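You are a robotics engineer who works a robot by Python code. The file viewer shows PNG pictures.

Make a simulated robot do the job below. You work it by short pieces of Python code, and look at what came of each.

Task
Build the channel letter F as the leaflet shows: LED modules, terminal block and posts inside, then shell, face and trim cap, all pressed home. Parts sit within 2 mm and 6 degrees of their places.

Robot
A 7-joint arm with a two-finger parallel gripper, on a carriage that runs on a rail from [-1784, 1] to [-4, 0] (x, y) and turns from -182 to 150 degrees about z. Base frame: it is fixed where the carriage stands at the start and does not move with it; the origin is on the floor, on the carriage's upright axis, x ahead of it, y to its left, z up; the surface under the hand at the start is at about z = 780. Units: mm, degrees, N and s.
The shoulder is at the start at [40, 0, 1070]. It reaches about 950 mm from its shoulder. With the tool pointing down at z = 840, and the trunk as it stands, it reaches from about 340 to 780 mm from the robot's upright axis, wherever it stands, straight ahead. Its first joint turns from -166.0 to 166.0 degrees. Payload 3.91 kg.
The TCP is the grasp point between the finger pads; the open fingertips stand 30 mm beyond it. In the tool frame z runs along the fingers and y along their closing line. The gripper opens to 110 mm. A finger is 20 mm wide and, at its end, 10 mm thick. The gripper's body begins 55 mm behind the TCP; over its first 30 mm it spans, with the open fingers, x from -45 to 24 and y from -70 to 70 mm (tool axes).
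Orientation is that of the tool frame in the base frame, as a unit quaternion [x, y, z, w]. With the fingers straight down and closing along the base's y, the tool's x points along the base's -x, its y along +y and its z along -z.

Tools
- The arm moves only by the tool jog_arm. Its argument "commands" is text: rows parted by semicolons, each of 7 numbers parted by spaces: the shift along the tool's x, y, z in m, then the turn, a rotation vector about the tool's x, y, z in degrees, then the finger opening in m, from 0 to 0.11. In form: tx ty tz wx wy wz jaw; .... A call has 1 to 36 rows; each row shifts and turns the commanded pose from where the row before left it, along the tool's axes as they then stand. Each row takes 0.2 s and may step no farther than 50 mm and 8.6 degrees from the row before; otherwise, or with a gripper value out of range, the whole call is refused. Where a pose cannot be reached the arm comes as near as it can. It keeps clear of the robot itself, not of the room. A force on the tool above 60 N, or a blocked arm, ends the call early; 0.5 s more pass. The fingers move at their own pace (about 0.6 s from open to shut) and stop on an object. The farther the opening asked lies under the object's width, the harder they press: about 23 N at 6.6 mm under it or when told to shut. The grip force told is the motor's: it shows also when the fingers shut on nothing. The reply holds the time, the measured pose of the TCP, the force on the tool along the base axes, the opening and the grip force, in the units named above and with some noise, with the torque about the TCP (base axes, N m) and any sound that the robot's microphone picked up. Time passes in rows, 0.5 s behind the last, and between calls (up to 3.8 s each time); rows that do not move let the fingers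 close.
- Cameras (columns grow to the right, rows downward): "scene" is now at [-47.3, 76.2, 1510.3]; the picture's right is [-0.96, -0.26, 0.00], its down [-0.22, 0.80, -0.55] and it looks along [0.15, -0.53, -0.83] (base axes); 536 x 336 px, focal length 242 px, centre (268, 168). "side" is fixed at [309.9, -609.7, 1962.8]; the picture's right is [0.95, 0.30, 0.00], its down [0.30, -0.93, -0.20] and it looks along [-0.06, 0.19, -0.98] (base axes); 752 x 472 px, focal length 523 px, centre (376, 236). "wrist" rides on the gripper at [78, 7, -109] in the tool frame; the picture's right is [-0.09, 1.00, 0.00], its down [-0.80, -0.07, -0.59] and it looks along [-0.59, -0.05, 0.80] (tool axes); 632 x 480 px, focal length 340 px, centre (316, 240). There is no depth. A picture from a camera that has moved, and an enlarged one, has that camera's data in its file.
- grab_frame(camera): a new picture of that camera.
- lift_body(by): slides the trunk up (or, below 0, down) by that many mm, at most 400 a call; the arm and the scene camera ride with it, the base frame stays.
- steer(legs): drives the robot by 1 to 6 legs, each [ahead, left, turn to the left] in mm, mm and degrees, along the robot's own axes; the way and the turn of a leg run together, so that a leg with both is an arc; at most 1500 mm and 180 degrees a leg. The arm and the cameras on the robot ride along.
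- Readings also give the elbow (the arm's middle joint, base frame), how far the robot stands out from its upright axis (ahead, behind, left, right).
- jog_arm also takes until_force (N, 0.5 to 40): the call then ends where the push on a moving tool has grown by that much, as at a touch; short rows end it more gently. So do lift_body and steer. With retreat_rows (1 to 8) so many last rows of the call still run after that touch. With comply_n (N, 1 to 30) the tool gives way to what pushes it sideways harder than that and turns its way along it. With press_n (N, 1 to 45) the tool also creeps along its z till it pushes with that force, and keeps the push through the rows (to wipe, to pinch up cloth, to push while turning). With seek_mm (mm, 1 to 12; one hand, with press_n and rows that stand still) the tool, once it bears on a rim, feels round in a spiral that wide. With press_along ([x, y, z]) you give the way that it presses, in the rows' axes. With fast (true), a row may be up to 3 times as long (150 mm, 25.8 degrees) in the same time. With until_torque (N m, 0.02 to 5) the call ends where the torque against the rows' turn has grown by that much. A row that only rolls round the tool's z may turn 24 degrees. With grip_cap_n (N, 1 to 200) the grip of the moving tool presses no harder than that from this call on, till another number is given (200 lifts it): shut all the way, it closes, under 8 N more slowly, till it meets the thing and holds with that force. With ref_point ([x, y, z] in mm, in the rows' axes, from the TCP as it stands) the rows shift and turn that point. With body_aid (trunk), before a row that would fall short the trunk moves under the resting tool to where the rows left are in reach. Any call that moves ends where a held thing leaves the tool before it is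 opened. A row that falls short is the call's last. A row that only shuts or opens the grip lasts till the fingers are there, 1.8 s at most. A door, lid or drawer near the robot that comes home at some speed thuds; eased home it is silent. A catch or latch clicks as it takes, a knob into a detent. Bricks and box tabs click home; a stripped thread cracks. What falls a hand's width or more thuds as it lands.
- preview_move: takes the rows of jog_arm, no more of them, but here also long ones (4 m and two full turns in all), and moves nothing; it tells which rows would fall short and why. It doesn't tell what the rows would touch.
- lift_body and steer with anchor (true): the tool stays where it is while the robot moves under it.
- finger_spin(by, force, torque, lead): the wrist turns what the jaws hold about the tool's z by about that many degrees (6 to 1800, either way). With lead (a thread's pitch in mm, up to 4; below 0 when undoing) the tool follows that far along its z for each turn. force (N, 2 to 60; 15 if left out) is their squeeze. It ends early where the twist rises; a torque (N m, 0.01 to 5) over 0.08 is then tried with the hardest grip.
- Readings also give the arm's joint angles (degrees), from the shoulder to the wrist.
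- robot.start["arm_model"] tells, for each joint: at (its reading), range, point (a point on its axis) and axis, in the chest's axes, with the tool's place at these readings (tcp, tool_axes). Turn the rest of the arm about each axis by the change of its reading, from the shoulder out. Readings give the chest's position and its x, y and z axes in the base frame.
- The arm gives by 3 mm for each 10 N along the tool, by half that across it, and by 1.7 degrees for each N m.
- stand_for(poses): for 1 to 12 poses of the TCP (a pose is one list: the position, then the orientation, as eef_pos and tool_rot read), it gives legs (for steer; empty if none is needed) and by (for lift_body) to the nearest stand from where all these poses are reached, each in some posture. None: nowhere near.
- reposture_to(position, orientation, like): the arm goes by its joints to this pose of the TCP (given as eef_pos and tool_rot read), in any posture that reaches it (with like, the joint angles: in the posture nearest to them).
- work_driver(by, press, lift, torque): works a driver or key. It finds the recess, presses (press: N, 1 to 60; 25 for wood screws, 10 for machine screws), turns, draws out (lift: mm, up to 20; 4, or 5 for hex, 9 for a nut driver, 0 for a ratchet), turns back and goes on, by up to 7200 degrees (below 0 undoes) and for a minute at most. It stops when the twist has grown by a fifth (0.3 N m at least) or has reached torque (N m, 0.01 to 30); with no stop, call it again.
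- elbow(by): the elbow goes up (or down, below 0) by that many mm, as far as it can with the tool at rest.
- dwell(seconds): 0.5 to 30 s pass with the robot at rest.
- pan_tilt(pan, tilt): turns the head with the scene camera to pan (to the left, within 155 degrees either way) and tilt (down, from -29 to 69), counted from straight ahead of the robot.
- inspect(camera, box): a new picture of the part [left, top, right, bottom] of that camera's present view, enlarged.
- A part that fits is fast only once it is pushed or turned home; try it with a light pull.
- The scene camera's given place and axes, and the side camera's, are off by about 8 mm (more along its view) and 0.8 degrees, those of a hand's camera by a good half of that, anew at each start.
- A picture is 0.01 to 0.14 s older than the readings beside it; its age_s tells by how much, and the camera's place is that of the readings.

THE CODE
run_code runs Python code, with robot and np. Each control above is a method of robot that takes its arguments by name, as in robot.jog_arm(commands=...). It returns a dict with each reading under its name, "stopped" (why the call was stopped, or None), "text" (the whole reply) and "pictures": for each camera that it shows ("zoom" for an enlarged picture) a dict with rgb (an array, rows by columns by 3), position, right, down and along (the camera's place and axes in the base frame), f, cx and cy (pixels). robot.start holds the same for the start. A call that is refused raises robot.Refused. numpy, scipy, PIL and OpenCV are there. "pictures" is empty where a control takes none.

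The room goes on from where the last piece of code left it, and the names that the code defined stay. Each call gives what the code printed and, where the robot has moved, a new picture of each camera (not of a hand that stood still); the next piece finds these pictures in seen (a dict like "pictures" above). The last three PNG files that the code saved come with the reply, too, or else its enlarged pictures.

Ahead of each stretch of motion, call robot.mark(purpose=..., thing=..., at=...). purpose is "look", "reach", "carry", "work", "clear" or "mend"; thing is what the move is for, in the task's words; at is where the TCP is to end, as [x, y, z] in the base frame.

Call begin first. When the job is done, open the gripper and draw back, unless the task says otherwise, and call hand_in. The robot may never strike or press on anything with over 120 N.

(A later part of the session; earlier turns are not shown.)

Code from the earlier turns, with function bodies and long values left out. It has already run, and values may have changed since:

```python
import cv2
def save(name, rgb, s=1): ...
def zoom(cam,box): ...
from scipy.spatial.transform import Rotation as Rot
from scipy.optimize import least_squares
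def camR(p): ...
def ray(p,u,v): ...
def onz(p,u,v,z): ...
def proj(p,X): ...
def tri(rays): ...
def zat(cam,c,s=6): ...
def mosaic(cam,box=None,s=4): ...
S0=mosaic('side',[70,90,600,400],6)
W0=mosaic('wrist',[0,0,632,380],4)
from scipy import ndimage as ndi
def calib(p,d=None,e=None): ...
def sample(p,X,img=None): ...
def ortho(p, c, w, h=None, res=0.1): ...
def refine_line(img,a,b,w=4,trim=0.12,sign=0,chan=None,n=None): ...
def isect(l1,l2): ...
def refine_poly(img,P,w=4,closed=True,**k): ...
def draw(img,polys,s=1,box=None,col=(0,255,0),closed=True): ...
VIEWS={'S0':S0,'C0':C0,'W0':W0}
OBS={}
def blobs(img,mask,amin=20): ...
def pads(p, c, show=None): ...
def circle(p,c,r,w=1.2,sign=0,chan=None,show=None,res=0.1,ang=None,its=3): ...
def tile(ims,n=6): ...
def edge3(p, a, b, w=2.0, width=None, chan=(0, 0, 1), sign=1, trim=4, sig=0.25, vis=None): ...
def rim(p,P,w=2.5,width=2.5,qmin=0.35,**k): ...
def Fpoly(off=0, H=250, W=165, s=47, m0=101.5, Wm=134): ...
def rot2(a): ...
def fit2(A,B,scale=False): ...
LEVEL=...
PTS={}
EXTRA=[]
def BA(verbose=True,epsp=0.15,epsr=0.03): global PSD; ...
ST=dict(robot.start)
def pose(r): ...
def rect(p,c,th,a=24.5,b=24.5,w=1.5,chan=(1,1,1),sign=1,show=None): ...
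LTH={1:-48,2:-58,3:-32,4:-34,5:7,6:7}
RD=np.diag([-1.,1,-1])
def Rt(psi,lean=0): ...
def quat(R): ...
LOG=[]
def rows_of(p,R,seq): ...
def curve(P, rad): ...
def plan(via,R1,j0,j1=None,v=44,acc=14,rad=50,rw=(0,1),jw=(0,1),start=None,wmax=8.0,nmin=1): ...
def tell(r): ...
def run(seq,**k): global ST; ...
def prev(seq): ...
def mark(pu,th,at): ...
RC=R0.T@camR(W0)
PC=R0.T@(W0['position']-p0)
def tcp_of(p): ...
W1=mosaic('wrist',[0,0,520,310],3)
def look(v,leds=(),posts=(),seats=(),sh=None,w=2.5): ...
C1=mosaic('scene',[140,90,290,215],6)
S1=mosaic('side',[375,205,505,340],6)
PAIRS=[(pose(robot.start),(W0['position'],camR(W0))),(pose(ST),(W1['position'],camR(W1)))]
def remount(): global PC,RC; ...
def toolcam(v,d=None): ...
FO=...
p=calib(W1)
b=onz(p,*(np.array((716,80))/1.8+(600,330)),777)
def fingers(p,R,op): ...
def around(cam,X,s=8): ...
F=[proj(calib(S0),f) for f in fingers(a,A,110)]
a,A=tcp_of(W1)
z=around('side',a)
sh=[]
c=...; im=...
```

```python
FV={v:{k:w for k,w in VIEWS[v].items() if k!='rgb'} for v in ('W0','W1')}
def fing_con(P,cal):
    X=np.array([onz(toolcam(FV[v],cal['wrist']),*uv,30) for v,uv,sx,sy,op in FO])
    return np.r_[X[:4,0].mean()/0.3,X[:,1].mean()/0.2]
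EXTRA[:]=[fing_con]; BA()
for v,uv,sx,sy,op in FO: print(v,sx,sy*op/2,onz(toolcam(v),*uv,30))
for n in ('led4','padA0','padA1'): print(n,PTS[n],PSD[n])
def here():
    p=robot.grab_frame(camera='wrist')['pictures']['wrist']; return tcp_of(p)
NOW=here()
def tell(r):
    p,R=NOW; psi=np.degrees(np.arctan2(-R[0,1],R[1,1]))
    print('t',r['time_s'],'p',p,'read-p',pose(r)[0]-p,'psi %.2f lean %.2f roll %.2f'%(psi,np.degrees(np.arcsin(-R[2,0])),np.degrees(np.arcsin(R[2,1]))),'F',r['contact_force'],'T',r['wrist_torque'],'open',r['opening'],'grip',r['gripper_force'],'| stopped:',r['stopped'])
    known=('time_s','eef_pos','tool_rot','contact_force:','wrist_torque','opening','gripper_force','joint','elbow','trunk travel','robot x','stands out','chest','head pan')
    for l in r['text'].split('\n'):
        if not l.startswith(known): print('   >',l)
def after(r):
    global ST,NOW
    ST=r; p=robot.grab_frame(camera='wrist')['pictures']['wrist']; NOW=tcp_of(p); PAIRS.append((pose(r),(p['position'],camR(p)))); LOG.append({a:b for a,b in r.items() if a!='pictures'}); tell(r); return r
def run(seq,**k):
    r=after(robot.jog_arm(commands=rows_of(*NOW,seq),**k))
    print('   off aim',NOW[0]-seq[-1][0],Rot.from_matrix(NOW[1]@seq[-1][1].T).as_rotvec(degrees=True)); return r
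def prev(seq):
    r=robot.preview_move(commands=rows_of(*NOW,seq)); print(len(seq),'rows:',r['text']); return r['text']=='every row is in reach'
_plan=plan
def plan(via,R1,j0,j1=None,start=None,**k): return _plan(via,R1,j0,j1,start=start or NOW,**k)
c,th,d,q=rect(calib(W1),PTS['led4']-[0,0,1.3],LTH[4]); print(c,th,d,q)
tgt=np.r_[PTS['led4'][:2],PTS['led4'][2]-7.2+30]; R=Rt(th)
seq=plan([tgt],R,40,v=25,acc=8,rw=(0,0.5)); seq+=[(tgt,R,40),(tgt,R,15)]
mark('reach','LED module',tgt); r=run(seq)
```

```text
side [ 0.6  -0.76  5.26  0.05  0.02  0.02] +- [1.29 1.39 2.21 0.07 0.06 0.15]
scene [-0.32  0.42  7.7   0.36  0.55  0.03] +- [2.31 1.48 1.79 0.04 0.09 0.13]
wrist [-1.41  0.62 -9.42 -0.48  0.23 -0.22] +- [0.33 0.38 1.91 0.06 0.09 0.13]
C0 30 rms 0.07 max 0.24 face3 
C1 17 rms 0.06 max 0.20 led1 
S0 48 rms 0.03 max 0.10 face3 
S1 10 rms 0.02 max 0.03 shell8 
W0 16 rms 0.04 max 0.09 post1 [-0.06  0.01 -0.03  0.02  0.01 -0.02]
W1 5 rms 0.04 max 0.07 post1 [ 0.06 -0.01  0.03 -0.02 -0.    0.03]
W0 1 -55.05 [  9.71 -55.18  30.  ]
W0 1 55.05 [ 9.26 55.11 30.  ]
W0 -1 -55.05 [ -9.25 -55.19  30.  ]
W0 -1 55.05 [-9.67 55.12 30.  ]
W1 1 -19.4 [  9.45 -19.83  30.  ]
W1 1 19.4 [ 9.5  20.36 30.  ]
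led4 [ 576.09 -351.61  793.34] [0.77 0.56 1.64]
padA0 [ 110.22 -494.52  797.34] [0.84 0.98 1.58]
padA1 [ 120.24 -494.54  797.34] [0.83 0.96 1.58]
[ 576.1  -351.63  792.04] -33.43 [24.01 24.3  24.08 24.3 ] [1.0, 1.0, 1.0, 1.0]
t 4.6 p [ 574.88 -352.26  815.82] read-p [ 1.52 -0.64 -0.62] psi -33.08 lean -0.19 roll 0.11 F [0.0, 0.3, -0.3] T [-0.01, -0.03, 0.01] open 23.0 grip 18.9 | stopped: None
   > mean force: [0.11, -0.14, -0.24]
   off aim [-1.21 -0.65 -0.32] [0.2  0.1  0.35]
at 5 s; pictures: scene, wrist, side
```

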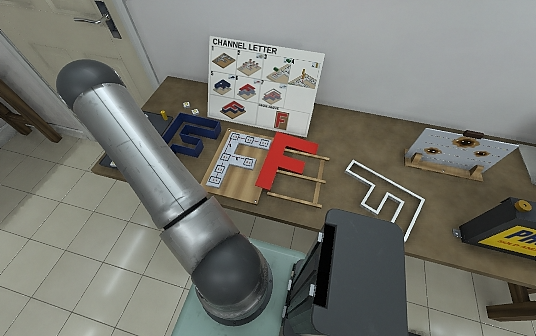

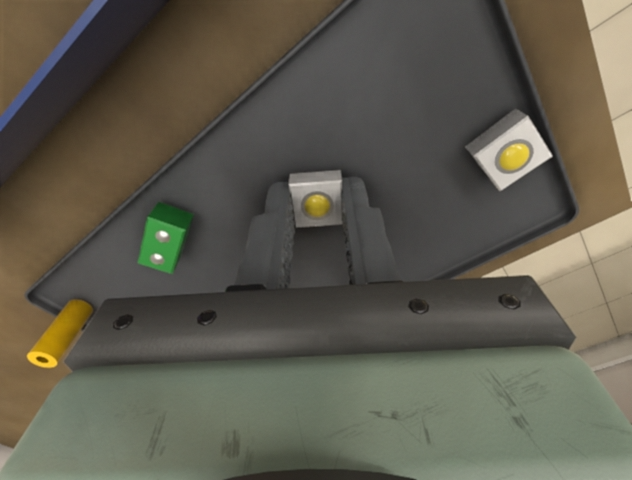

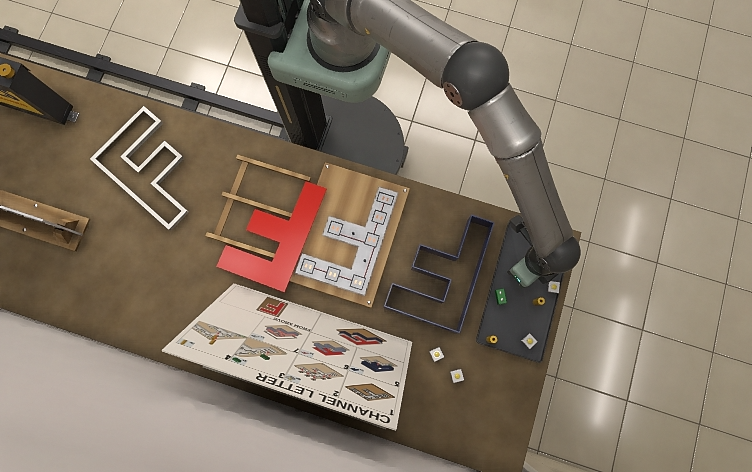

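```python
W2=mosaic('wrist',[0,90,600,390],3); VIEWS['W2']=W2
sh=[];look('W2',(6,),(1,),sh=sh)
for v in ('S0','W0','W1','W2'):
    print(v,rect(calib(VIEWS[v]),(545,-428,796),-63.3,32,18,2,chan=(-1,2,-1)))
z=zat('wrist',(316,200),6); z['cam']='wrist'; save('a.png',z['rgb'],2)
print(ST['text'])
print(Rot.from_matrix(pose(ST)[1]@Rt(th).T).as_rotvec(degrees=True))
```

```text
W2 led 6 [-0.2   0.38  0.  ] 7.95 1.0
W2 post 1 [-0.97 -1.04  0.  ] 3.25 1.0
S0 (array([ 545.02, -428.6 ,  796.  ]), np.float64(-63.29), array([32.27, 18.13, 32.13, 18.11]), [1.0, 1.0, 1.0, 1.0])
W0 (array([ 544.91, -428.54,  796.  ]), np.float64(-63.21), array([31.96, 18.13, 32.19, 18.12]), [1.0, 1.0, 1.0, 0.88])
W1 (array([ 544.93, -428.58,  796.  ]), np.float64(-63.25), array([32.03, 18.17, 32.03, 18.2 ]), [1.0, 1.0, 1.0, 1.0])
W2 (array([ 544.09, -429.24,  796.  ]), np.float64(-63.27), array([32.28, 18.23, 32.33, 18.25]), [1.0, 1.0, 1.0, 1.0])
time_s: 4.6
eef_pos: [576.4, -352.9, 815.2]
tool_rot: [0.285, 0.958, 0.001, -0.002]
contact_force: [0.0, 0.3, -0.3]
mean force: [0.11, -0.14, -0.24]
wrist_torque: [-0.01, -0.03, 0.01]
opening: 23.0
gripper_force: 18.9
joint angles: [32.2, 59.6, -1.9, 71.7, 2.2, 48.9, -1.5]
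elbow: [332.5, -187.2, 1231.0]
joints allow a turn about the tool's z of: [200.0, -200.0]
trunk travel left (down, up): [-515.0, 75.0]
robot x, y, heading: [0.1, 0.6, 0.3]
stands out: [636.0, 1994.0, 220.0, 413.0]
chest position: [-0.7, -0.2, 1070.9]
chest axes: [[1.0, 0.0, 0.0], [0.0, 1.0, 0.0], [0.0, 0.0, 1.0]]
head pan, tilt: [-74.7, 56.4]
[0.18 0.19 0.3 ]
at 5 s; pictures: a.png
```

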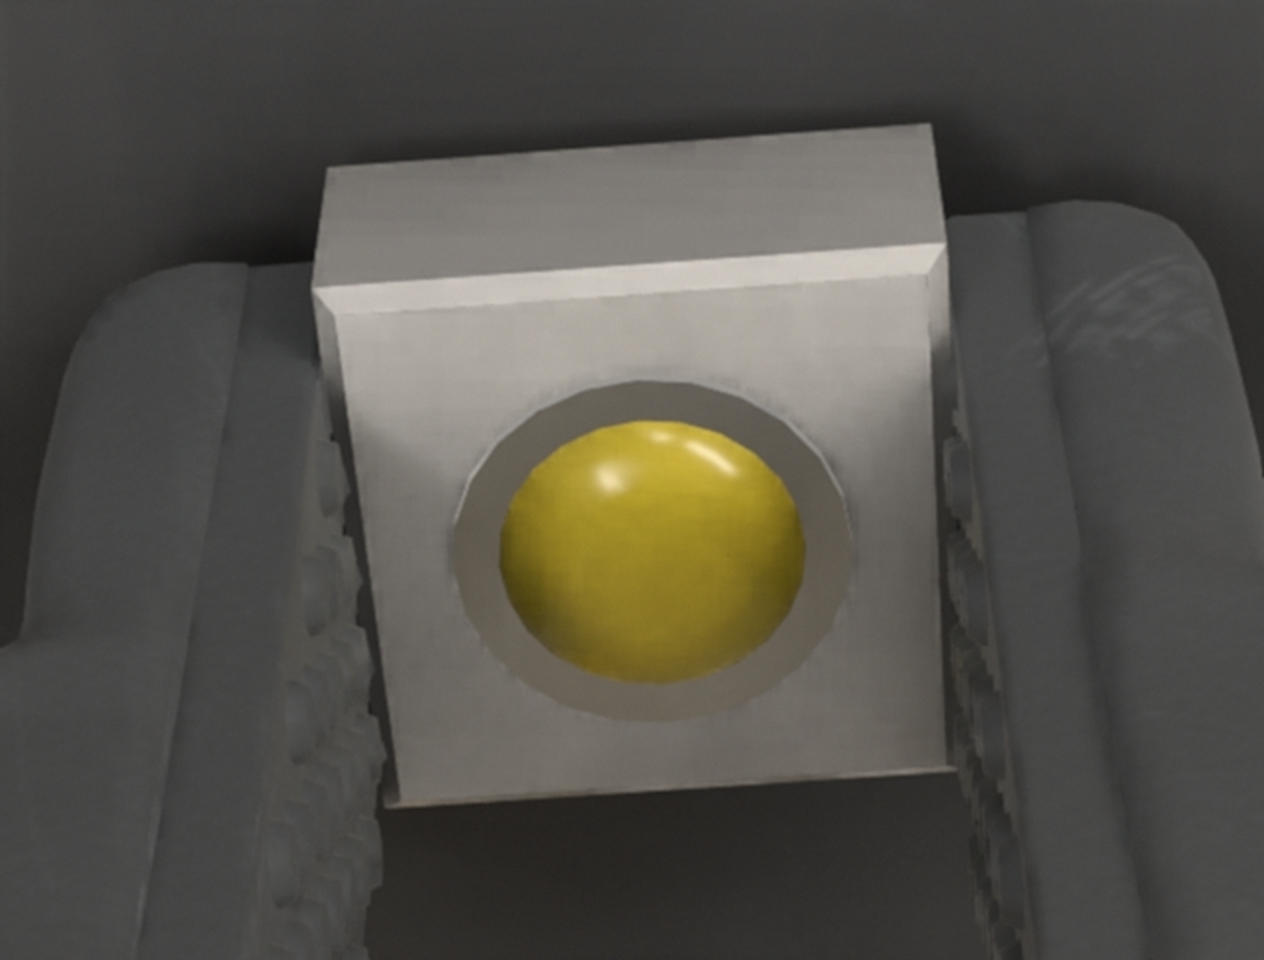

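```python
def seg(a,b,N,chan=(1,1,1),step=0.7,trim=0.8,signed=True):
    a=np.array(a,float);b=np.array(b,float);L=np.linalg.norm(b-a);t=(b-a)/L
    s=np.linspace(trim,L-trim,max(3,int((L-2*trim)/step)))
    return np.c_[a+s[:,None]*t,np.tile(np.r_[t,N,chan,1.0*signed],(len(s),1))]
def arc(c,r,out=1,chan=(1,1,1),ang=np.arange(0,360,6.),signed=True):
    th=np.radians(ang); e=np.c_[np.cos(th),np.sin(th),0*th]
    return np.c_[np.array(c)+r*e,-e[:,1],e[:,0],e[:,2],out*e,np.tile(np.r_[chan,1.0*signed],(len(th),1))]
def find_edges(p,M,t,R,wmm,thr=3):
    X=M[:,:3]@R.T+t; uv=proj(p,X); tv=proj(p,X+0.1*M[:,3:6]@R.T)-uv; nv=proj(p,X+0.1*M[:,6:9]@R.T)-uv
    n=np.c_[-tv[:,1],tv[:,0]]; n/=np.linalg.norm(n,axis=1)[:,None]; n*=np.where((n*nv).sum(1)<0,-1,1)[:,None]
    k=p['f']/np.median(np.linalg.norm(X-p['position'],axis=1)); w=max(wmm*k,1.5); sg=p.get('blur',1.0)
    oo=np.arange(-w-3*sg,w+3*sg,0.25); P=uv[:,None]+oo[None,:,None]*n[:,None]
    H,W=p['rgb'].shape[:2]; ok=((P[...,0]>1)&(P[...,0]<W-1)&(P[...,1]>1)&(P[...,1]<H-1)).all(1)
    if p.get('mask') is not None:
        i=np.clip(uv.astype(int),0,[W-1,H-1]); ok&=~p['mask'][i[:,1],i[:,0]]
    tt=tv/np.linalg.norm(tv,axis=1)[:,None]; v=0
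    for d in (-1.5,0,1.5):
        Q=P+d*tt[:,None]; v=v+cv2.remap(np.asarray(p['rgb']),(Q[...,0]-0.5).astype(np.float32),(Q[...,1]-0.5).astype(np.float32),cv2.INTER_CUBIC).astype(float)/3
    g=ndi.gaussian_filter1d(v,4*sg,axis=1,order=1)*4
    g=np.where(M[:,12:13]>0,(g*M[:,None,9:12]).sum(-1),np.linalg.norm(g,axis=-1)*1.7)
    g[:,np.abs(oo)>w]=-1e9; j=g.argmax(1); ok&=(g.max(1)>thr)&(np.abs(oo[j])<w-0.3)
    return M[ok,:3],(uv+oo[j][:,None]*n)[ok],n[ok],k,len(M)
def track(pm,t0,R0_,sig=(3,3,3,3,3,3),ws=(2,1,0.5,0.3),thr=3):
    x=np.zeros(6); sig=np.array(sig,float)
    P=lambda x:(t0+R0_@x[:3],R0_@Rot.from_rotvec(x[3:],degrees=True).as_matrix())
    for w in ws:
        E=[(p,)+find_edges(p,M,*P(x),w,thr) for p,M in pm]
        def res(x):
            t,R=P(x); return np.concatenate([((proj(p,X@R.T+t)-uv)*n).sum(1)/k for p,X,uv,n,k,_ in E])
        sc=max(w/4,0.08)
        def f(x):
            r=res(x)/sc; return np.r_[np.sign(r)*np.sqrt(np.log1p(r*r))*0.35,x/sig]
        x=least_squares(f,x).x
    r=res(x); return *P(x),x,(round(float((np.abs(r)<0.2).sum()/sum(e[5] for e in E)),2),round(float(np.median(np.abs(r))),3))
def overlay(p,M,t,R,s=1,pad=40,extra=None):
    uv=proj(p,M[:,:3]@R.T+t); H,W=p['rgb'].shape[:2]
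    if extra is not None: uv=np.r_[uv,proj(p,extra)]
    b=np.r_[np.clip(uv.min(0)-pad,0,[W-50,H-50]),np.clip(uv.max(0)+pad,50,[W,H])].astype(int)
    if s is None: s=min(1200/(b[2]-b[0]),950/(b[3]-b[1]))
    im=draw(p['rgb'],[],s,b)
    for u in (uv-b[:2])*s:
        if 0<=u[0]<im.shape[1] and 0<=u[1]<im.shape[0]: cv2.circle(im,(int(u[0]*16-8),int(u[1]*16-8)),14,(0,255,0),-1,cv2.LINE_AA,4)
    return im
# part frame: origin bottom centre, z up, camera on its -x side
def led_model(h=12,rr=7.85,zr=12.4):
    return np.r_[seg((-12,-12,0),(-12,12,0),(0,0,1),signed=False),seg((-12,-12,h-1),(-12,12,h-1),(0,0,1)),seg((11.3,-10,h),(11.3,10,h),(-1,0,0),signed=False),
      seg((-12,-12,0),(-12,-12,h-1),(0,1,0),signed=False),seg((-12,12,0),(-12,12,h-1),(0,-1,0),signed=False),seg((-8,-11,h),(11,-11,h),(0,1,0)),seg((-8,11,h),(11,11,h),(0,-1,0)),arc((0,0,zr),rr,1,(1.5,1.5,0))]
EXTRA[:]=[fing_con,lambda P,cal:(np.mean([np.linalg.norm(P(f'pad{k}0')-P(f'pad{k}1')) for k in 'ABCDEFT'])-10)/0.02]
for v in ('S0','W0','W1','W2'):
    p=calib(VIEWS[v]); c,th,d,q=rect(p,(545,-428,796),-63.3,32,18,2,chan=(-1,2,-1)); OBS[v,'tb']=proj(p,c)
BA.__defaults__=(True,0.5,0.12); BA()
for n in ('led4','tb','padA0','padA1'): print(n,PTS[n],PSD[n])
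def located(v):
    p=calib(VIEWS[v],np.zeros(6)); return tcp_of(p)
print(located('W2'))
z['blur']=2; tc=toolcam(z)
uv=np.array([(335,316),(929,273),(945,765),(400,803),(313,289),(945,241),(329,168),(931,124)])/2
def f(x):
    h,ch=x[6:8]; a=12-ch
    X=np.array([(-a,-a,h),(-a,a,h),(a,a,h),(a,-a,h),(-12,-12,h-ch),(-12,12,h-ch),(-12,-12,0),(-12,12,0)])
    return (proj(tc,X@(RD@Rot.from_rotvec(x[3:6],degrees=True).as_matrix()).T+x[:3])-uv).ravel()
s=least_squares(f,[0,0,35,0,0,0,12,1]); print(s.x,s.fun)
print(circle(tc,(s.x[0],s.x[1],s.x[2]-s.x[6]-0.3),7.8,1,sign=1,chan=[1,1,0]))
t,R,x,q=track([(tc,led_model())],np.array([0,0,35.]),RD); print(t,x,q); save('a.png',overlay(tc,led_model(),t,R,2))
```

```text
side [ 0.82 -0.89  7.64  0.05  0.04  0.1 ] +- [1.5  1.68 2.87 0.07 0.06 0.17]
scene [-1.88  0.59  9.23  0.36  0.59  0.09] +- [2.47 1.61 2.63 0.04 0.1  0.14]
wrist [-1.21  0.46 -8.44 -0.5   0.15 -0.19] +- [0.41 0.54 2.51 0.11 0.13 0.15]
C0 30 rms 0.07 max 0.24 face3 
C1 17 rms 0.06 max 0.18 led1 
S0 49 rms 0.03 max 0.10 face3 
S1 10 rms 0.02 max 0.04 shell8 
W0 17 rms 0.03 max 0.08 tb [-0.3  -0.01 -0.05  0.08  0.   -0.03]
W1 6 rms 0.03 max 0.05 led5 [-0.24  0.04  0.51 -0.02  0.    0.03]
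W2 3 rms 0.03 max 0.03 tb [ 0.55 -0.04 -0.38 -0.07 -0.04  0.05]
led4 [ 575.99 -351.81  793.43] [1.13 0.77 2.22]
tb [ 544.81 -428.59  796.13] [1.08 0.72 2.19]
padA0 [ 110.86 -493.8   797.4 ] [1.29 1.25 2.19]
padA1 [ 120.86 -493.83  797.4 ] [1.29 1.22 2.19]
(array([ 575.55, -352.37,  815.54]), array([[-0.84,  0.55, -0.  ],
       [ 0.55,  0.84,  0.  ],
       [ 0.  ,  0.  , -1.  ]]))
[-0.11 -0.16 33.4  -0.45 -0.2  -0.52 11.07  0.79] [ 0.09 -0.37 -0.68 -0.07  0.63  0.42  0.5  -0.42 -0.03 -0.42  0.84  0.81 -0.54  0.01 -0.77  0.03]
(array([-0.24, -0.09, 22.02]), np.float64(7.816411643379216), 0.8777777777777778)
[-1.07  0.06 35.28] [ 1.07  0.06 -0.28  0.3  -1.41 -0.17] (0.77, 0.037)
at 5 s; pictures: a.png
```

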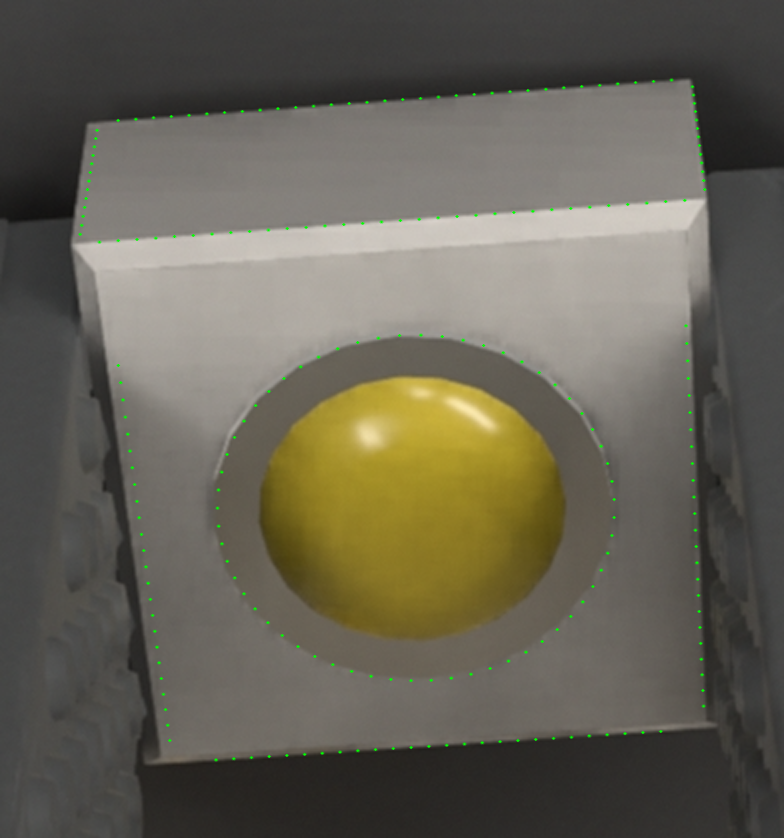

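```python
def led_model():
    return np.r_[seg((-12,-12,.8),(-12,12,.8),(0,0,1),signed=False),seg((-12,-12,11.2),(-12,12,11.2),(0,0,1),signed=False),seg((12,-10,11.2),(12,10,11.2),(-1,0,0),signed=False),
      seg((-12,-12,.8),(-12,-12,11.2),(0,1,0),step=0.4,signed=False),seg((-12,12,.8),(-12,12,11.2),(0,-1,0),step=0.4,signed=False),seg((-6,-11.2,12),(11,-11.2,12),(0,1,0)),seg((-6,11.2,12),(11,11.2,12),(0,-1,0)),arc((0,0,12.3),7.82,1,(1.5,1.5,0))]
LEDM=led_model()
t,R,x,q=track([(tc,LEDM)],np.array([0,0,34.3]),RD); print(t,x,q); HELD=(t,R)
def seat(k): return (PTS[f'pad{k}0']+PTS[f'pad{k}1'])/2-[0,0,0.2]
def plate_angle():
    a=seat('C')-seat('A'); b=seat('T')-seat('C'); return (np.degrees(np.arctan2(a[1],a[0]))+2*(np.degrees(np.arctan2(b[1],b[0]))-90))/3
print(plate_angle(),{k:seat(k) for k in 'ABCDEFT'})
def Rz(a): return Rot.from_euler('z',a,degrees=True).as_matrix()
def tool_for(X,Rp,held=None):
    t,R=held or HELD; Q=Rp@R.T; return np.array(X)-Q@t,Q
def fuse(L):
    w=np.array([l[2] for l in L],float); w/=w.sum()
    return sum(a*l[0] for a,l in zip(w,L)),Rot.from_matrix([l[1] for l in L]).mean(w).as_matrix()
def after(r,aim=None):
    global ST,NOW
    ST=r; p=robot.grab_frame(camera='wrist')['pictures']['wrist']; c=tcp_of(p); PAIRS.append((pose(r),(p['position'],camR(p)))); LOG.append({a:b for a,b in r.items() if a!='pictures'})
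    m=fuse([c+(1,),pose(r)+(1,)]); NOW=m
    if aim is not None:
        e=m[0]-aim[0]; er=Rot.from_matrix(m[1]@aim[1].T).as_rotvec(degrees=True)
        if r['stopped'] is None and np.linalg.norm(e)<2 and np.linalg.norm(er)<0.6 and np.linalg.norm(r['contact_force'])<3: NOW=fuse([m+(1,),tuple(aim[:2])+(1,)])
    tell(r)
    if aim is not None: print('   off aim',e,er)
    return r
def run(seq,**k): return after(robot.jog_arm(commands=rows_of(*NOW,seq),**k),seq[-1])
NOW=fuse([located('W2')+(2,),pose(ST)+(1,)])
HELD=(t,NOW[1].T@Rz(-33.1-x[5]*-1))
tgt,R=tool_for(seat('F')+[0,0,15],Rz(plate_angle()))
p=NOW[0]; seq=plan([np.r_[p[:2],895],np.r_[tgt[:2],895],tgt],R,15,rad=[(50,60),(35,60)],rw=(0.12,0.88))
if prev(seq): mark('carry','LED module',tgt-[0,0,15]); r=run(seq)
```

```text
[ 0.01 -0.11 34.05] [-0.01 -0.11  0.25 -0.14 -0.16 -0.43] (0.96, 0.028)
-0.34652971560791807 {'A': array([ 115.86, -493.82,  797.2 ]), 'B': array([ 173.76, -494.14,  797.2 ]), 'C': array([ 232.64, -494.5 ,  797.19]), 'D': array([ 146.39, -393.13,  797.2 ]), 'E': array([ 233.26, -393.67,  797.19]), 'F': array([ 233.59, -338.74,  797.19]), 'T': array([ 233.88, -292.8 ,  797.2 ])}
13 rows: every row is in reach
t 7.6 p [ 233.76 -336.64  845.14] read-p [-0.56  0.24 -0.44] psi -0.00 lean -0.16 roll -0.16 F [-0.5, -0.8, -0.4] T [0.01, 0.02, 0.01] open 23.0 grip 19.1 | stopped: None
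   off aim [ 0.06  2.02 -1.11] [-0.23 -0.   -0.12]
at 8 s; pictures: scene, wrist, side
```

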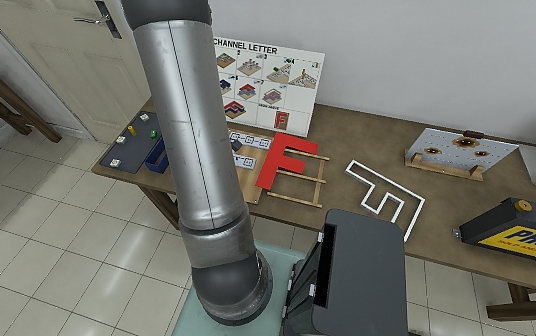

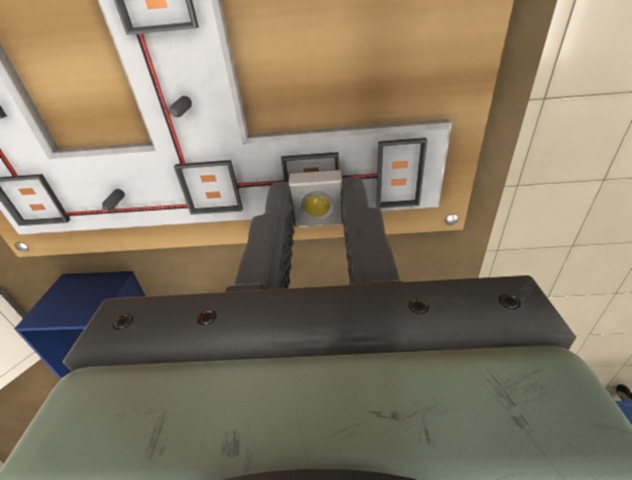

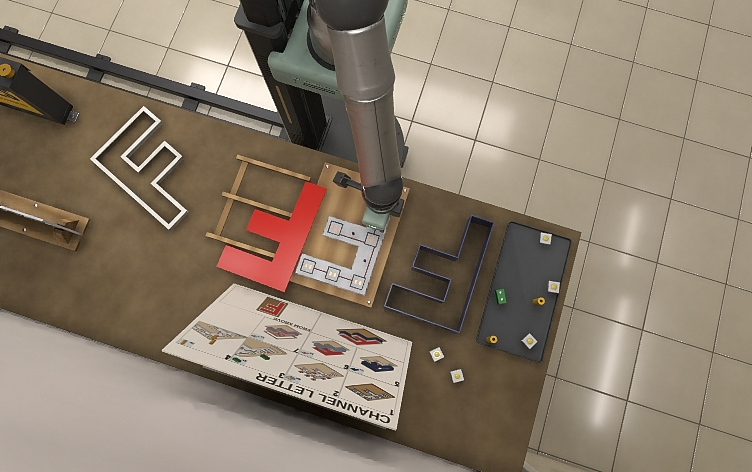

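```python
W3=mosaic('wrist',[0,0,480,280],3); VIEWS['W3']=W3
sh=[];look('W3',seats='CET',sh=sh); BA()
print(located('W3')[0],NOW[0],plate_angle(),{k:seat(k) for k in 'AFT'})
def held(M,init=None,c=(316,200),s=6,show=None,sig=(2,2,2,2,3,2),ws=(1.5,0.8,0.5,0.3)):
    z=zat('wrist',c,s); z['cam']='wrist'; z['blur']=2; tc=toolcam(z)
    t,R,x,q=track([(tc,M)],*(init or HELD),sig=sig,ws=ws); print('held',t,'change',x,q)
    if show is not None: show.append(overlay(tc,M,t,R,0.8))
    return t,R
H=held(LEDM)
save('a.png',W3['rgb'],1)
ims=[]
for v in ('W3','S0','C1'):
    for dz in (0,12,14):
        im,_=ortho(calib(VIEWS[v]),(190,-393.5,seat('E')[2]+dz),30,30,0.1); ims.append(draw(im,[[(150,150)]]))
save('b.png',tile(ims,3))
```

```text
W3 seat C [ 0.08 -1.2   0.  ] [2979, 2928]
W3 seat E [ 0.12 -0.96  0.  ] [2994, 2984]
W3 seat T [ 0.11 -0.8   0.  ] [3144, 3105]
side [ 1.28 -0.44  7.81  0.05  0.02  0.03] +- [1.35 1.58 2.75 0.07 0.05 0.13]
scene [-1.35 -0.02  9.86  0.36  0.56  0.03] +- [2.19 1.37 2.43 0.04 0.08 0.11]
wrist [-1.33  0.4  -8.13 -0.51  0.2  -0.24] +- [0.37 0.53 2.47 0.11 0.11 0.12]
C0 30 rms 0.07 max 0.24 face3 
C1 17 rms 0.06 max 0.18 led1 
S0 49 rms 0.03 max 0.10 face3 
S1 10 rms 0.02 max 0.04 shell8 
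W0 17 rms 0.03 max 0.08 tb [-0.3  -0.15 -0.05  0.05  0.   -0.03]
W1 6 rms 0.03 max 0.05 led5 [-0.25  0.04  0.56 -0.02  0.    0.03]
W2 3 rms 0.03 max 0.03 tb [ 0.54 -0.05 -0.31 -0.07 -0.04  0.05]
W3 6 rms 0.01 max 0.01 padE0 [ 0.01  0.16 -0.1   0.04  0.01  0.02]
[ 234.31 -336.63  845.47] [ 233.76 -336.64  845.14] -0.27337731280464045 {'A': array([ 116.2 , -494.5 ,  797.08]), 'F': array([ 233.72, -339.3 ,  797.07]), 'T': array([ 233.95, -293.36,  797.08])}
held [-0.16 -0.13 34.35] change [ 0.17 -0.02 -0.3  -0.17 -0.05  0.08] (0.89, 0.022)
at 8 s; pictures: a.png, b.png
```

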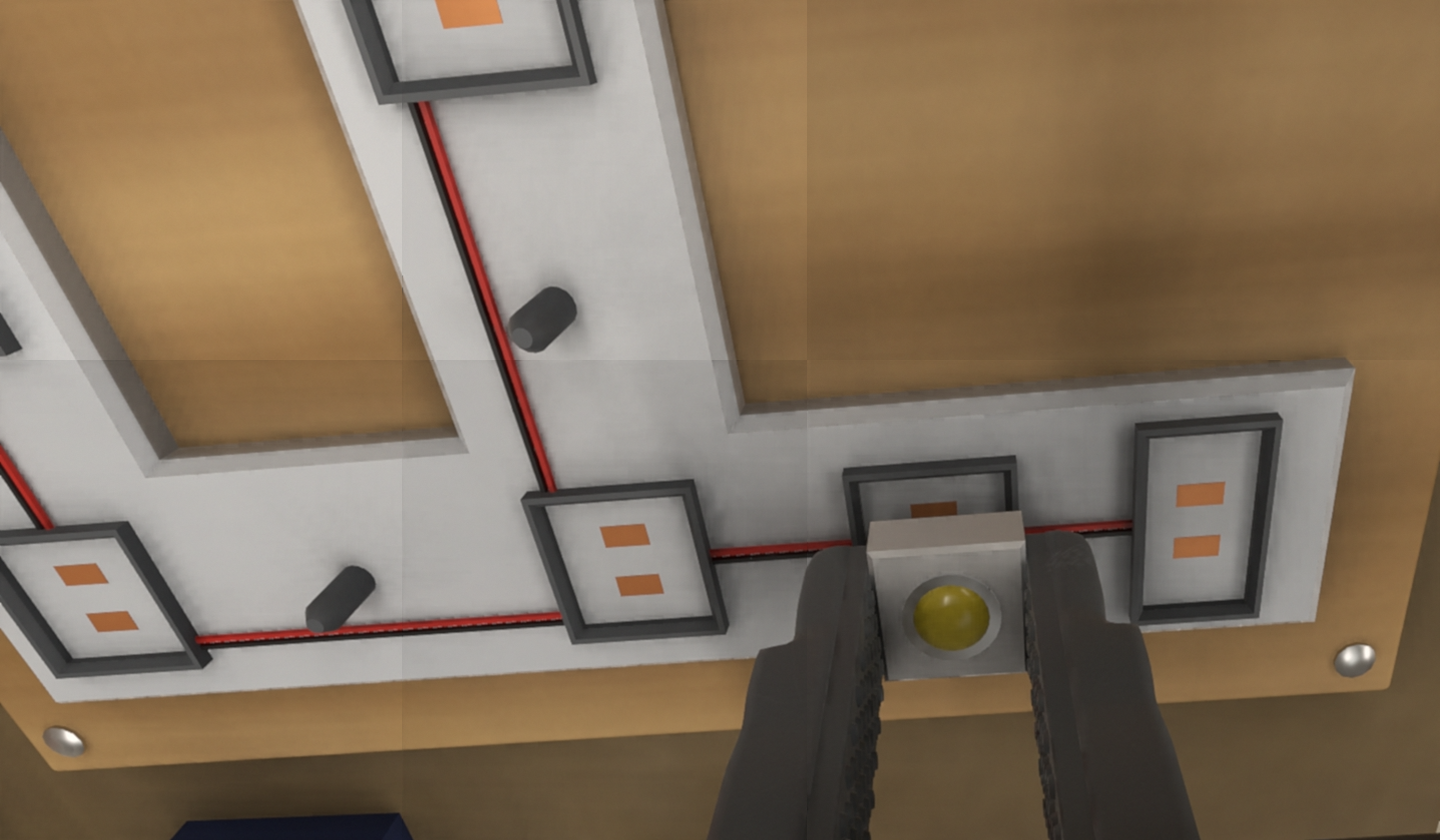

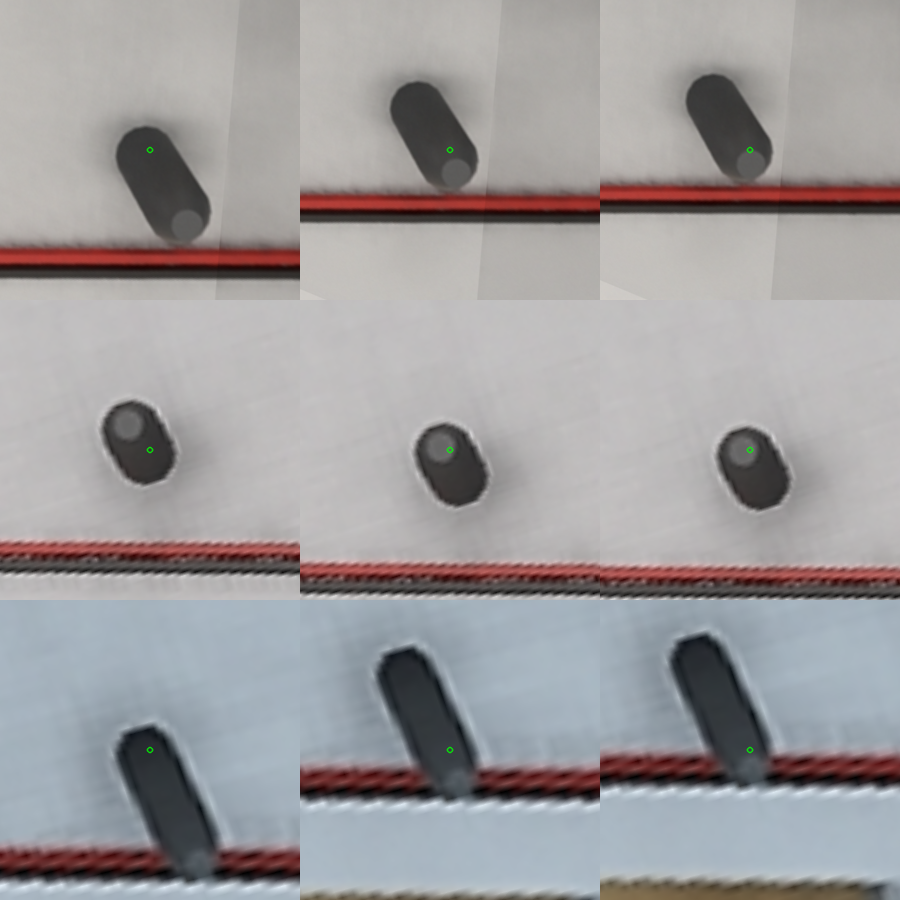

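```python
def segn(a,b,N,n,chan,signed=True,trim=0.06):
    a=np.array(a,float);b=np.array(b,float);t=(b-a)/np.linalg.norm(b-a); s=np.linspace(trim,1-trim,n)
    return np.c_[a+s[:,None]*(b-a),np.tile(np.r_[t,N,chan,1.0*signed],(n,1))]
NS=[60,20,45,20,35,20,35,40,20,90]
def outline(cam,dims,prof,chan,signed=True,inward=1):
    # silhouette of an F prism with profile [(offset,z)...]; cam = camera position in part frame
    Ps=[np.c_[Fpoly(o,*dims),np.full(10,z)] for o,z in prof]; out=[]
    for i in range(10):
        j=(i+1)%10; t=Ps[0][j]-Ps[0][i]; t/=np.linalg.norm(t); n=np.array([-t[1],t[0],0])*inward  # outward
        k=np.argmax([((P[i]-cam)@n)/(cam[2]-P[i][2]) for P in Ps])
        out.append(segn(Ps[k][i],Ps[k][j],-n,NS[i],chan,signed))
    return np.concatenate(out)
def fit_model(build,x0,ps,sig,ws=(2,1,0.6),thr=3):
    x0=np.array(x0,float); x=x0.copy(); I=np.eye(3); Z=np.zeros(3)
    for w in ws:
        E=[]
        for p in ps:
            M=build(x,p); X,uv,n,k,_=find_edges(p,M,Z,I,w,thr)
            d={tuple(m):i for i,m in enumerate(M[:,:3])}; E.append((p,[d[tuple(m)] for m in X],uv,n,k,len(M)))
        res=lambda x:[((proj(p,build(x,p)[i,:3])-uv)*n).sum(1)/k for p,i,uv,n,k,_ in E]
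        sc=max(w/4,0.1)
        def f(x):
            r=np.concatenate(res(x))/sc; return np.r_[np.sign(r)*np.sqrt(np.log1p(r*r))*0.35,(x-x0)/sig]
        x=least_squares(f,x,x_scale=sig,max_nfev=25).x
    print('fit',[(round(float((np.abs(r)<0.25).sum()/e[5]),2),round(float(np.median(np.abs(r))),3)) for r,e in zip(res(x),E)])
    return x
def world(M,t,R):
    M=M.copy(); M[:,:3]=M[:,:3]@R.T+t; M[:,3:6]=M[:,3:6]@R.T; M[:,6:9]=M[:,6:9]@R.T; return M
def plate_build(x,p):
    t=np.r_[x[:2],seat('E')[2]];R=Rz(x[2]); cam=R.T@(p['position']-t)
    return world(np.r_[outline(cam,x[3:8],[(-x[8],0),(0,-x[10]),(0,-x[9])],(-2,0,2)),outline(cam,x[3:8],[(-x[8],0)],(1,1,1))],t,R)
c=seat('C'); ps=[calib(VIEWS[v]) for v in ('S0','C1','W3')]
xp=fit_model(plate_build,[c[0]+24,c[1]-24,-0.27,250,165,48,101,134.5,2,6,2],ps,np.array([2,2,.3,3,3,2,2,2,1,2,1]),ws=(2,1.2,0.8,0.5)); print(xp)
save('a.png',overlay(ps[2],plate_build(xp,ps[2]),np.zeros(3),np.eye(3),1))
save('b.png',overlay(ps[1],plate_build(xp,ps[1]),np.zeros(3),np.eye(3),2.2,10))
sh=[]
for k,c in (('1',(189.5,-394,813)),('2',(233.2,-444.7,813))):
    for v in ('S0','W3'):
        p=calib(VIEWS[v]); o=circle(p,c,1.5,0.8,sign=-1,show=sh,its=4); print(k,v,o); OBS[v,'pin'+k]=proj(p,o[0])
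LEVEL.append(['pin1','pin2']); BA(False); print(PTS['pin1'],PTS['pin2'],(seat('D')+seat('E'))/2,(seat('C')+seat('E'))/2)
```

```text
fit [(0.96, 0.058), (0.83, 0.106), (0.44, 0.098)]
[ 256.81 -519.11   -0.27  249.64  164.73   47.93  100.83  134.74    1.98    7.86    2.24]
1 S0 (array([ 189.49, -393.95,  813.  ]), np.float64(1.4486495712531886), 0.9666666666666667)
1 W3 (array([ 190.39, -394.38,  813.  ]), np.float64(2.066665572151421), 0.6444444444444445)
2 S0 (array([ 233.22, -445.09,  813.  ]), np.float64(1.3952231971409483), 1.0)
2 W3 (array([ 233.49, -445.85,  813.  ]), np.float64(1.8875475401219386), 0.6555555555555556)
[ 190.15 -393.94  813.86] [ 233.2  -445.16  813.83] [ 190.18 -393.92  797.09] [ 233.34 -444.54  797.09]
at 8 s; pictures: a.png, b.png
```

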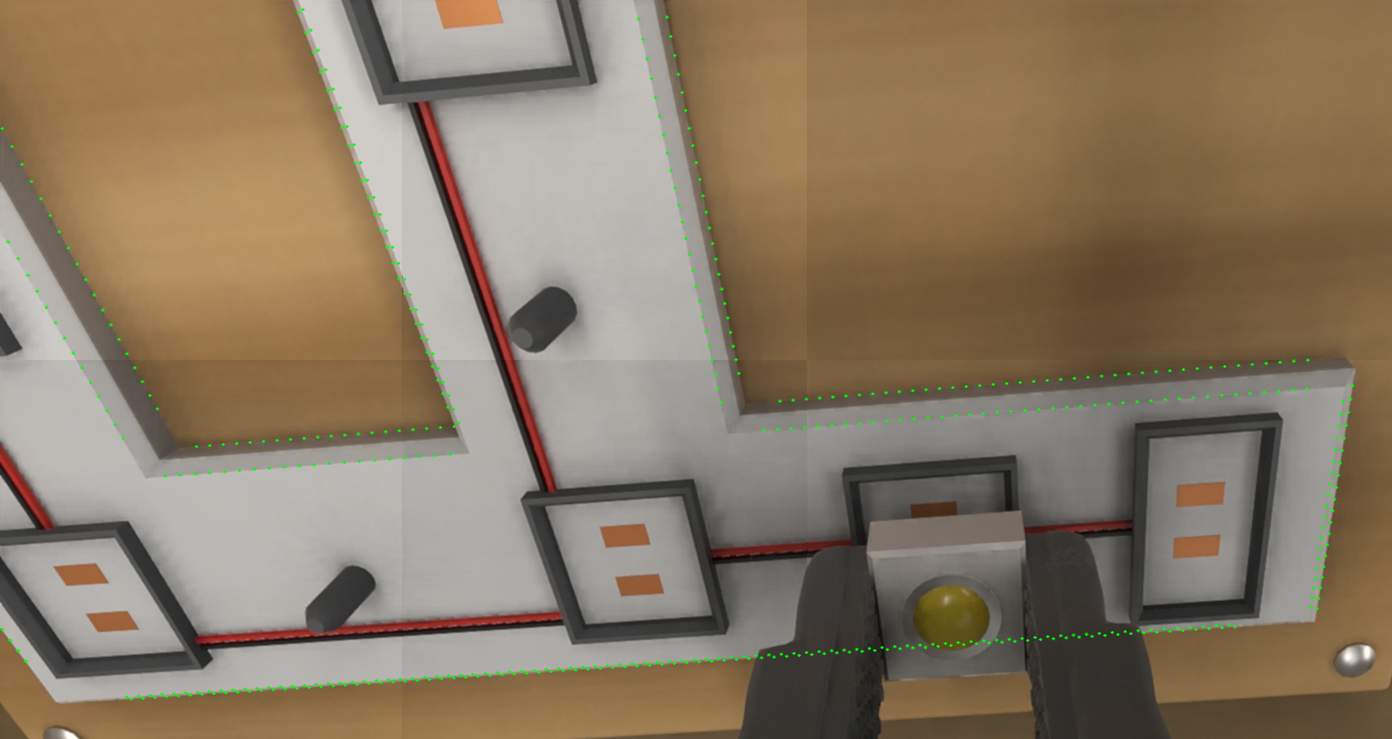

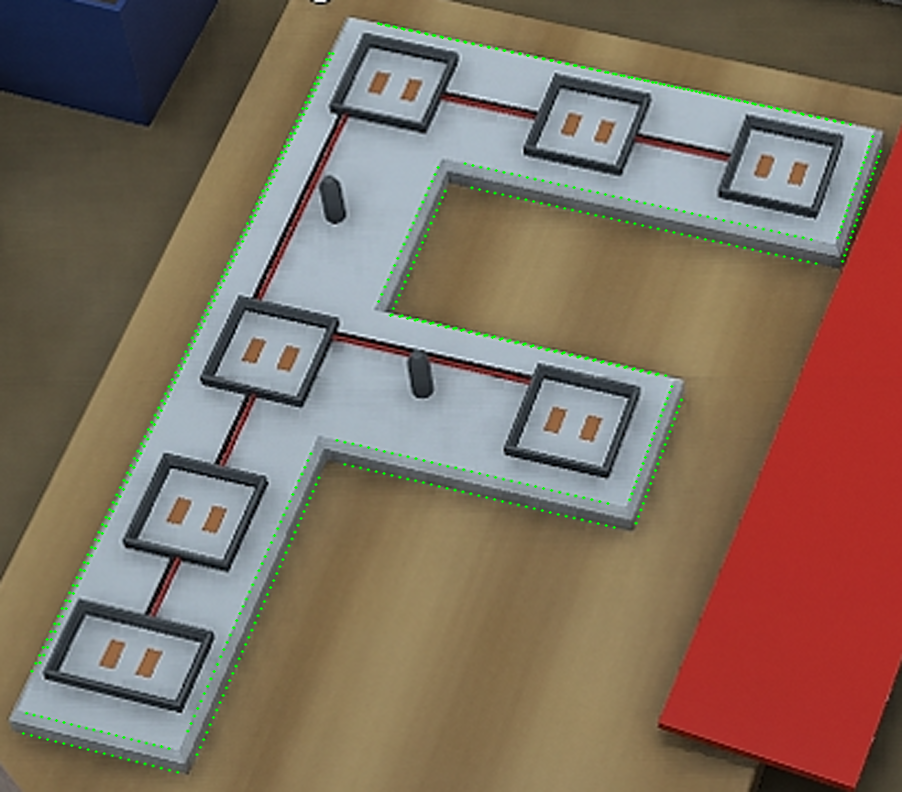

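```python
for k in '12':
    p=calib(W3); c=onz(calib(S0),*OBS['S0','pin'+k],813.1); o=circle(p,c,1.5,0.35,sign=-1,its=1); print(k,c,o); OBS['W3','pin'+k]=proj(p,o[0])
BA(False); print(PTS['pin1'],PTS['pin2'],seat('C'))
ps=[calib(VIEWS[v]) for v in ('S0','C1','W3')]
xp=fit_model(plate_build,xp,ps,np.array([2,2,.3,3,3,2,2,2,1,2,1]),ws=(0.5,)); print(xp)
EMPTY=set('ABCDEFT')
def box_pts(x,y,z): return np.array([(a,b,c) for a in x for b in y for c in z],float)
def hand_mask(v,op,extra=()):
    tc=toolcam(v); m=np.zeros(v['rgb'].shape[:2],np.uint8); L=list(extra)
    for sg in (-1,1):
        y=op/2-1
        L.append(box_pts((-11,11),(sg*y,sg*(y+13)),(31,5))); L.append(np.r_[box_pts((-12,12),(sg*y,sg*(y+17)),(12,)),box_pts((-14,14),(sg*y,sg*(y+21)),(-55,))])
    L.append(box_pts((-20,25),(-62,62),(-54,-65)))
    for P in L: cv2.fillConvexPoly(m,cv2.convexHull(proj(tc,P).astype(np.int32)),1)
    return m>0
def plate_model(p):
    M=[plate_build(xp,p)]; R=Rz(xp[2])
    for k in EMPTY:
        for dx in (-5,5):
            for a,b,N in (((-2,-4),(2,-4),(0,1,0)),((-2,4),(2,4),(0,-1,0)),((-2,-4),(-2,4),(1,0,0)),((2,-4),(2,4),(-1,0,0))):
                M.append(world(seg((a[0]+dx,a[1],.2),(b[0]+dx,b[1],.2),N,(1,0,-2),step=0.5,trim=0.5),seat(k),R))
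    return np.concatenate(M)
def locate(extra=(),box=(0,0,632,290),s=2,show=None,model=None):
    global NOW,WV
    v=mosaic('wrist',box,s); v['mask']=hand_mask(v,ST['opening'],extra); v['blur']=1.2; WV=v
    v.update(position=NOW[0]+NOW[1]@PC,right=NOW[1]@RC[:,0],down=NOW[1]@RC[:,1],along=NOW[1]@RC[:,2])
    p=calib(v); o=NOW[0]+34*NOW[1][:,2]; M=world((model or plate_model)(p),-o,np.eye(3))
    t,R,x,q=track([(p,M)],o,np.eye(3),sig=(1.5,1.5,1.5,.3,.3,.3),ws=(1.8,1,0.6,0.5))
    if show: save(show,overlay(p,M,t,R,1))
    NOW=(o+R.T@(NOW[0]-t),R.T@NOW[1]); print('located',NOW[0],'shift',-x,q)
    v.update(position=NOW[0]+NOW[1]@PC,right=NOW[1]@RC[:,0],down=NOW[1]@RC[:,1],along=NOW[1]@RC[:,2])
def held_box(a=13,b=13,h=14): return [box_pts((-a,a),(-b,b),(0,h))@HELD[1].T+HELD[0]]
def part_off(X,Rp):
    t=NOW[0]+NOW[1]@HELD[0]; e=Rot.from_matrix(NOW[1]@HELD[1]@Rp.T).as_rotvec(degrees=True); print('part off its place',t-X,e); return t-X,e
HELD=((H[0]+HELD[0])/2,HELD[1])
locate(held_box()); part_off(seat('F'),Rz(xp[2]))
tgt,R=tool_for(seat('F')+[0,0,5.5],Rz(xp[2]))
r=run(plan([tgt],R,15,v=6,acc=4))
locate(held_box(),show='a.png'); part_off(seat('F'),Rz(xp[2]))
```

```text
1 [ 189.64 -393.88  813.1 ] (array([ 189.68, -394.15,  813.1 ]), np.float64(1.4928811969523745), 0.8222222222222222)
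2 [ 233.34 -445.01  813.1 ] (array([ 233.62, -445.16,  813.1 ]), np.float64(1.5161252506640446), 0.7444444444444445)
[ 189.61 -394.08  813.32] [ 233.42 -445.06  813.31] [ 233.05 -495.05  797.05]
fit [(0.97, 0.026), (0.81, 0.065), (0.44, 0.089)]
[ 256.89 -519.1    -0.27  249.59  164.69   47.9   100.8   134.69    1.98    7.89    2.25]
located [ 234.34 -336.63  845.37] shift [ 0.66  0.05  0.23  0.06 -0.13  0.01] (0.43, 0.047)
part off its place [ 0.58  2.52 14.12] [-0.16 -0.14 -0.19]
t 8.4 p [ 233.36 -339.45  836.53] read-p [-0.66 -0.45  0.37] psi 0.07 lean -0.16 roll -0.04 F [0.1, 0.3, -0.5] T [0.0, 0.04, -0.01] open 23.0 grip 18.5 | stopped: None
   off aim [-0.96 -0.41 -0.44] [-0.21 -0.02 -0.24]
located [ 233.41 -339.35  836.85] shift [ 0.12  0.06  0.33 -0.07 -0.12 -0.07] (0.42, 0.038)
part off its place [-0.35 -0.21  5.6 ] [-0.17 -0.13 -0.19]
at 8 s; pictures: scene, wrist, side, a.png
```

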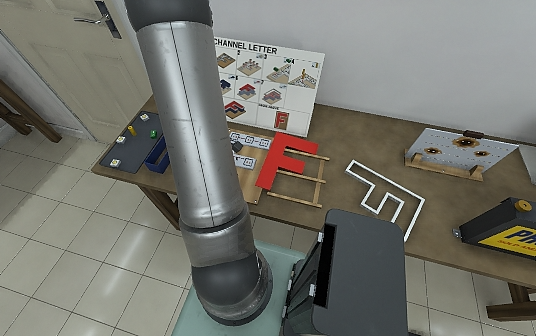

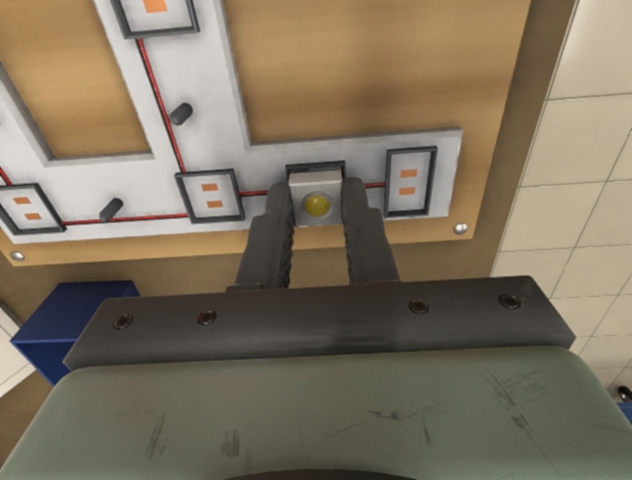

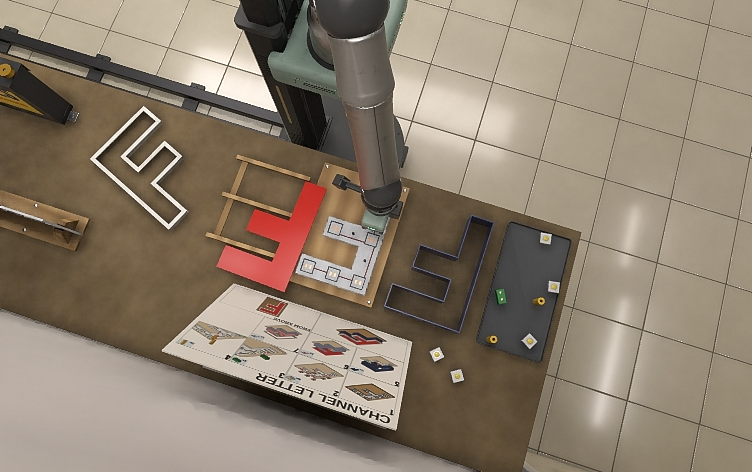

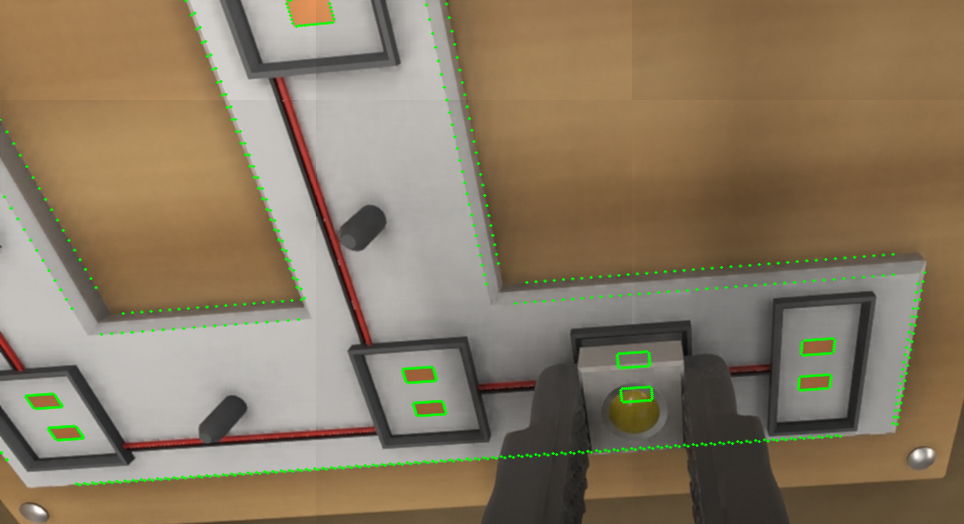

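```python
tgt,R=tool_for(seat('F'),Rz(xp[2])); R=NOW[1]
mark('work','LED module',tgt)
seq=[(tgt+[0,0,dz],R,15) for dz in (3.5,1.5,0,-1.2,-2.4,-3.6,-4.8)]
r=run(seq,until_force=20)
locate(held_box()); sh=[]; H=held(LEDM,show=sh); part_off(seat('F'),Rz(xp[2])); save('a.png',zat('wrist',(316,190))['rgb'],1.5)
```

```text
t 10.6 p [ 234.67 -339.94  833.78] read-p [ 0.23 -0.36  0.02] psi -0.00 lean -0.02 roll -0.08 F [-0.4, -0.8, -0.6] T [-0.02, 0.0, 0.03] open 23.0 grip 18.8 | stopped: stopped in row 7: the force on the tool changed by as much as was asked; the commanded pose now lies on the row's line, as far along as the tool got
   > stopped in row 7: the force on the tool changed by as much as was asked; the commanded pose now lies on the row's line, as far along as the tool got
   off aim [ 0.83 -0.69  7.33] [ 0.03 -0.02  0.  ]
located [ 234.06 -339.01  833.79] shift [-0.58  1.01  0.    0.14 -0.06  0.03] (0.42, 0.037)
held [-0.08 -0.07 33.73] change [ 0.    0.05  0.48  0.04 -0.89  0.19] (0.9, 0.06)
part off its place [0.34 0.23 2.54] [-0.   -0.21 -0.17]
at 11 s; pictures: scene, wrist, side, a.png
```

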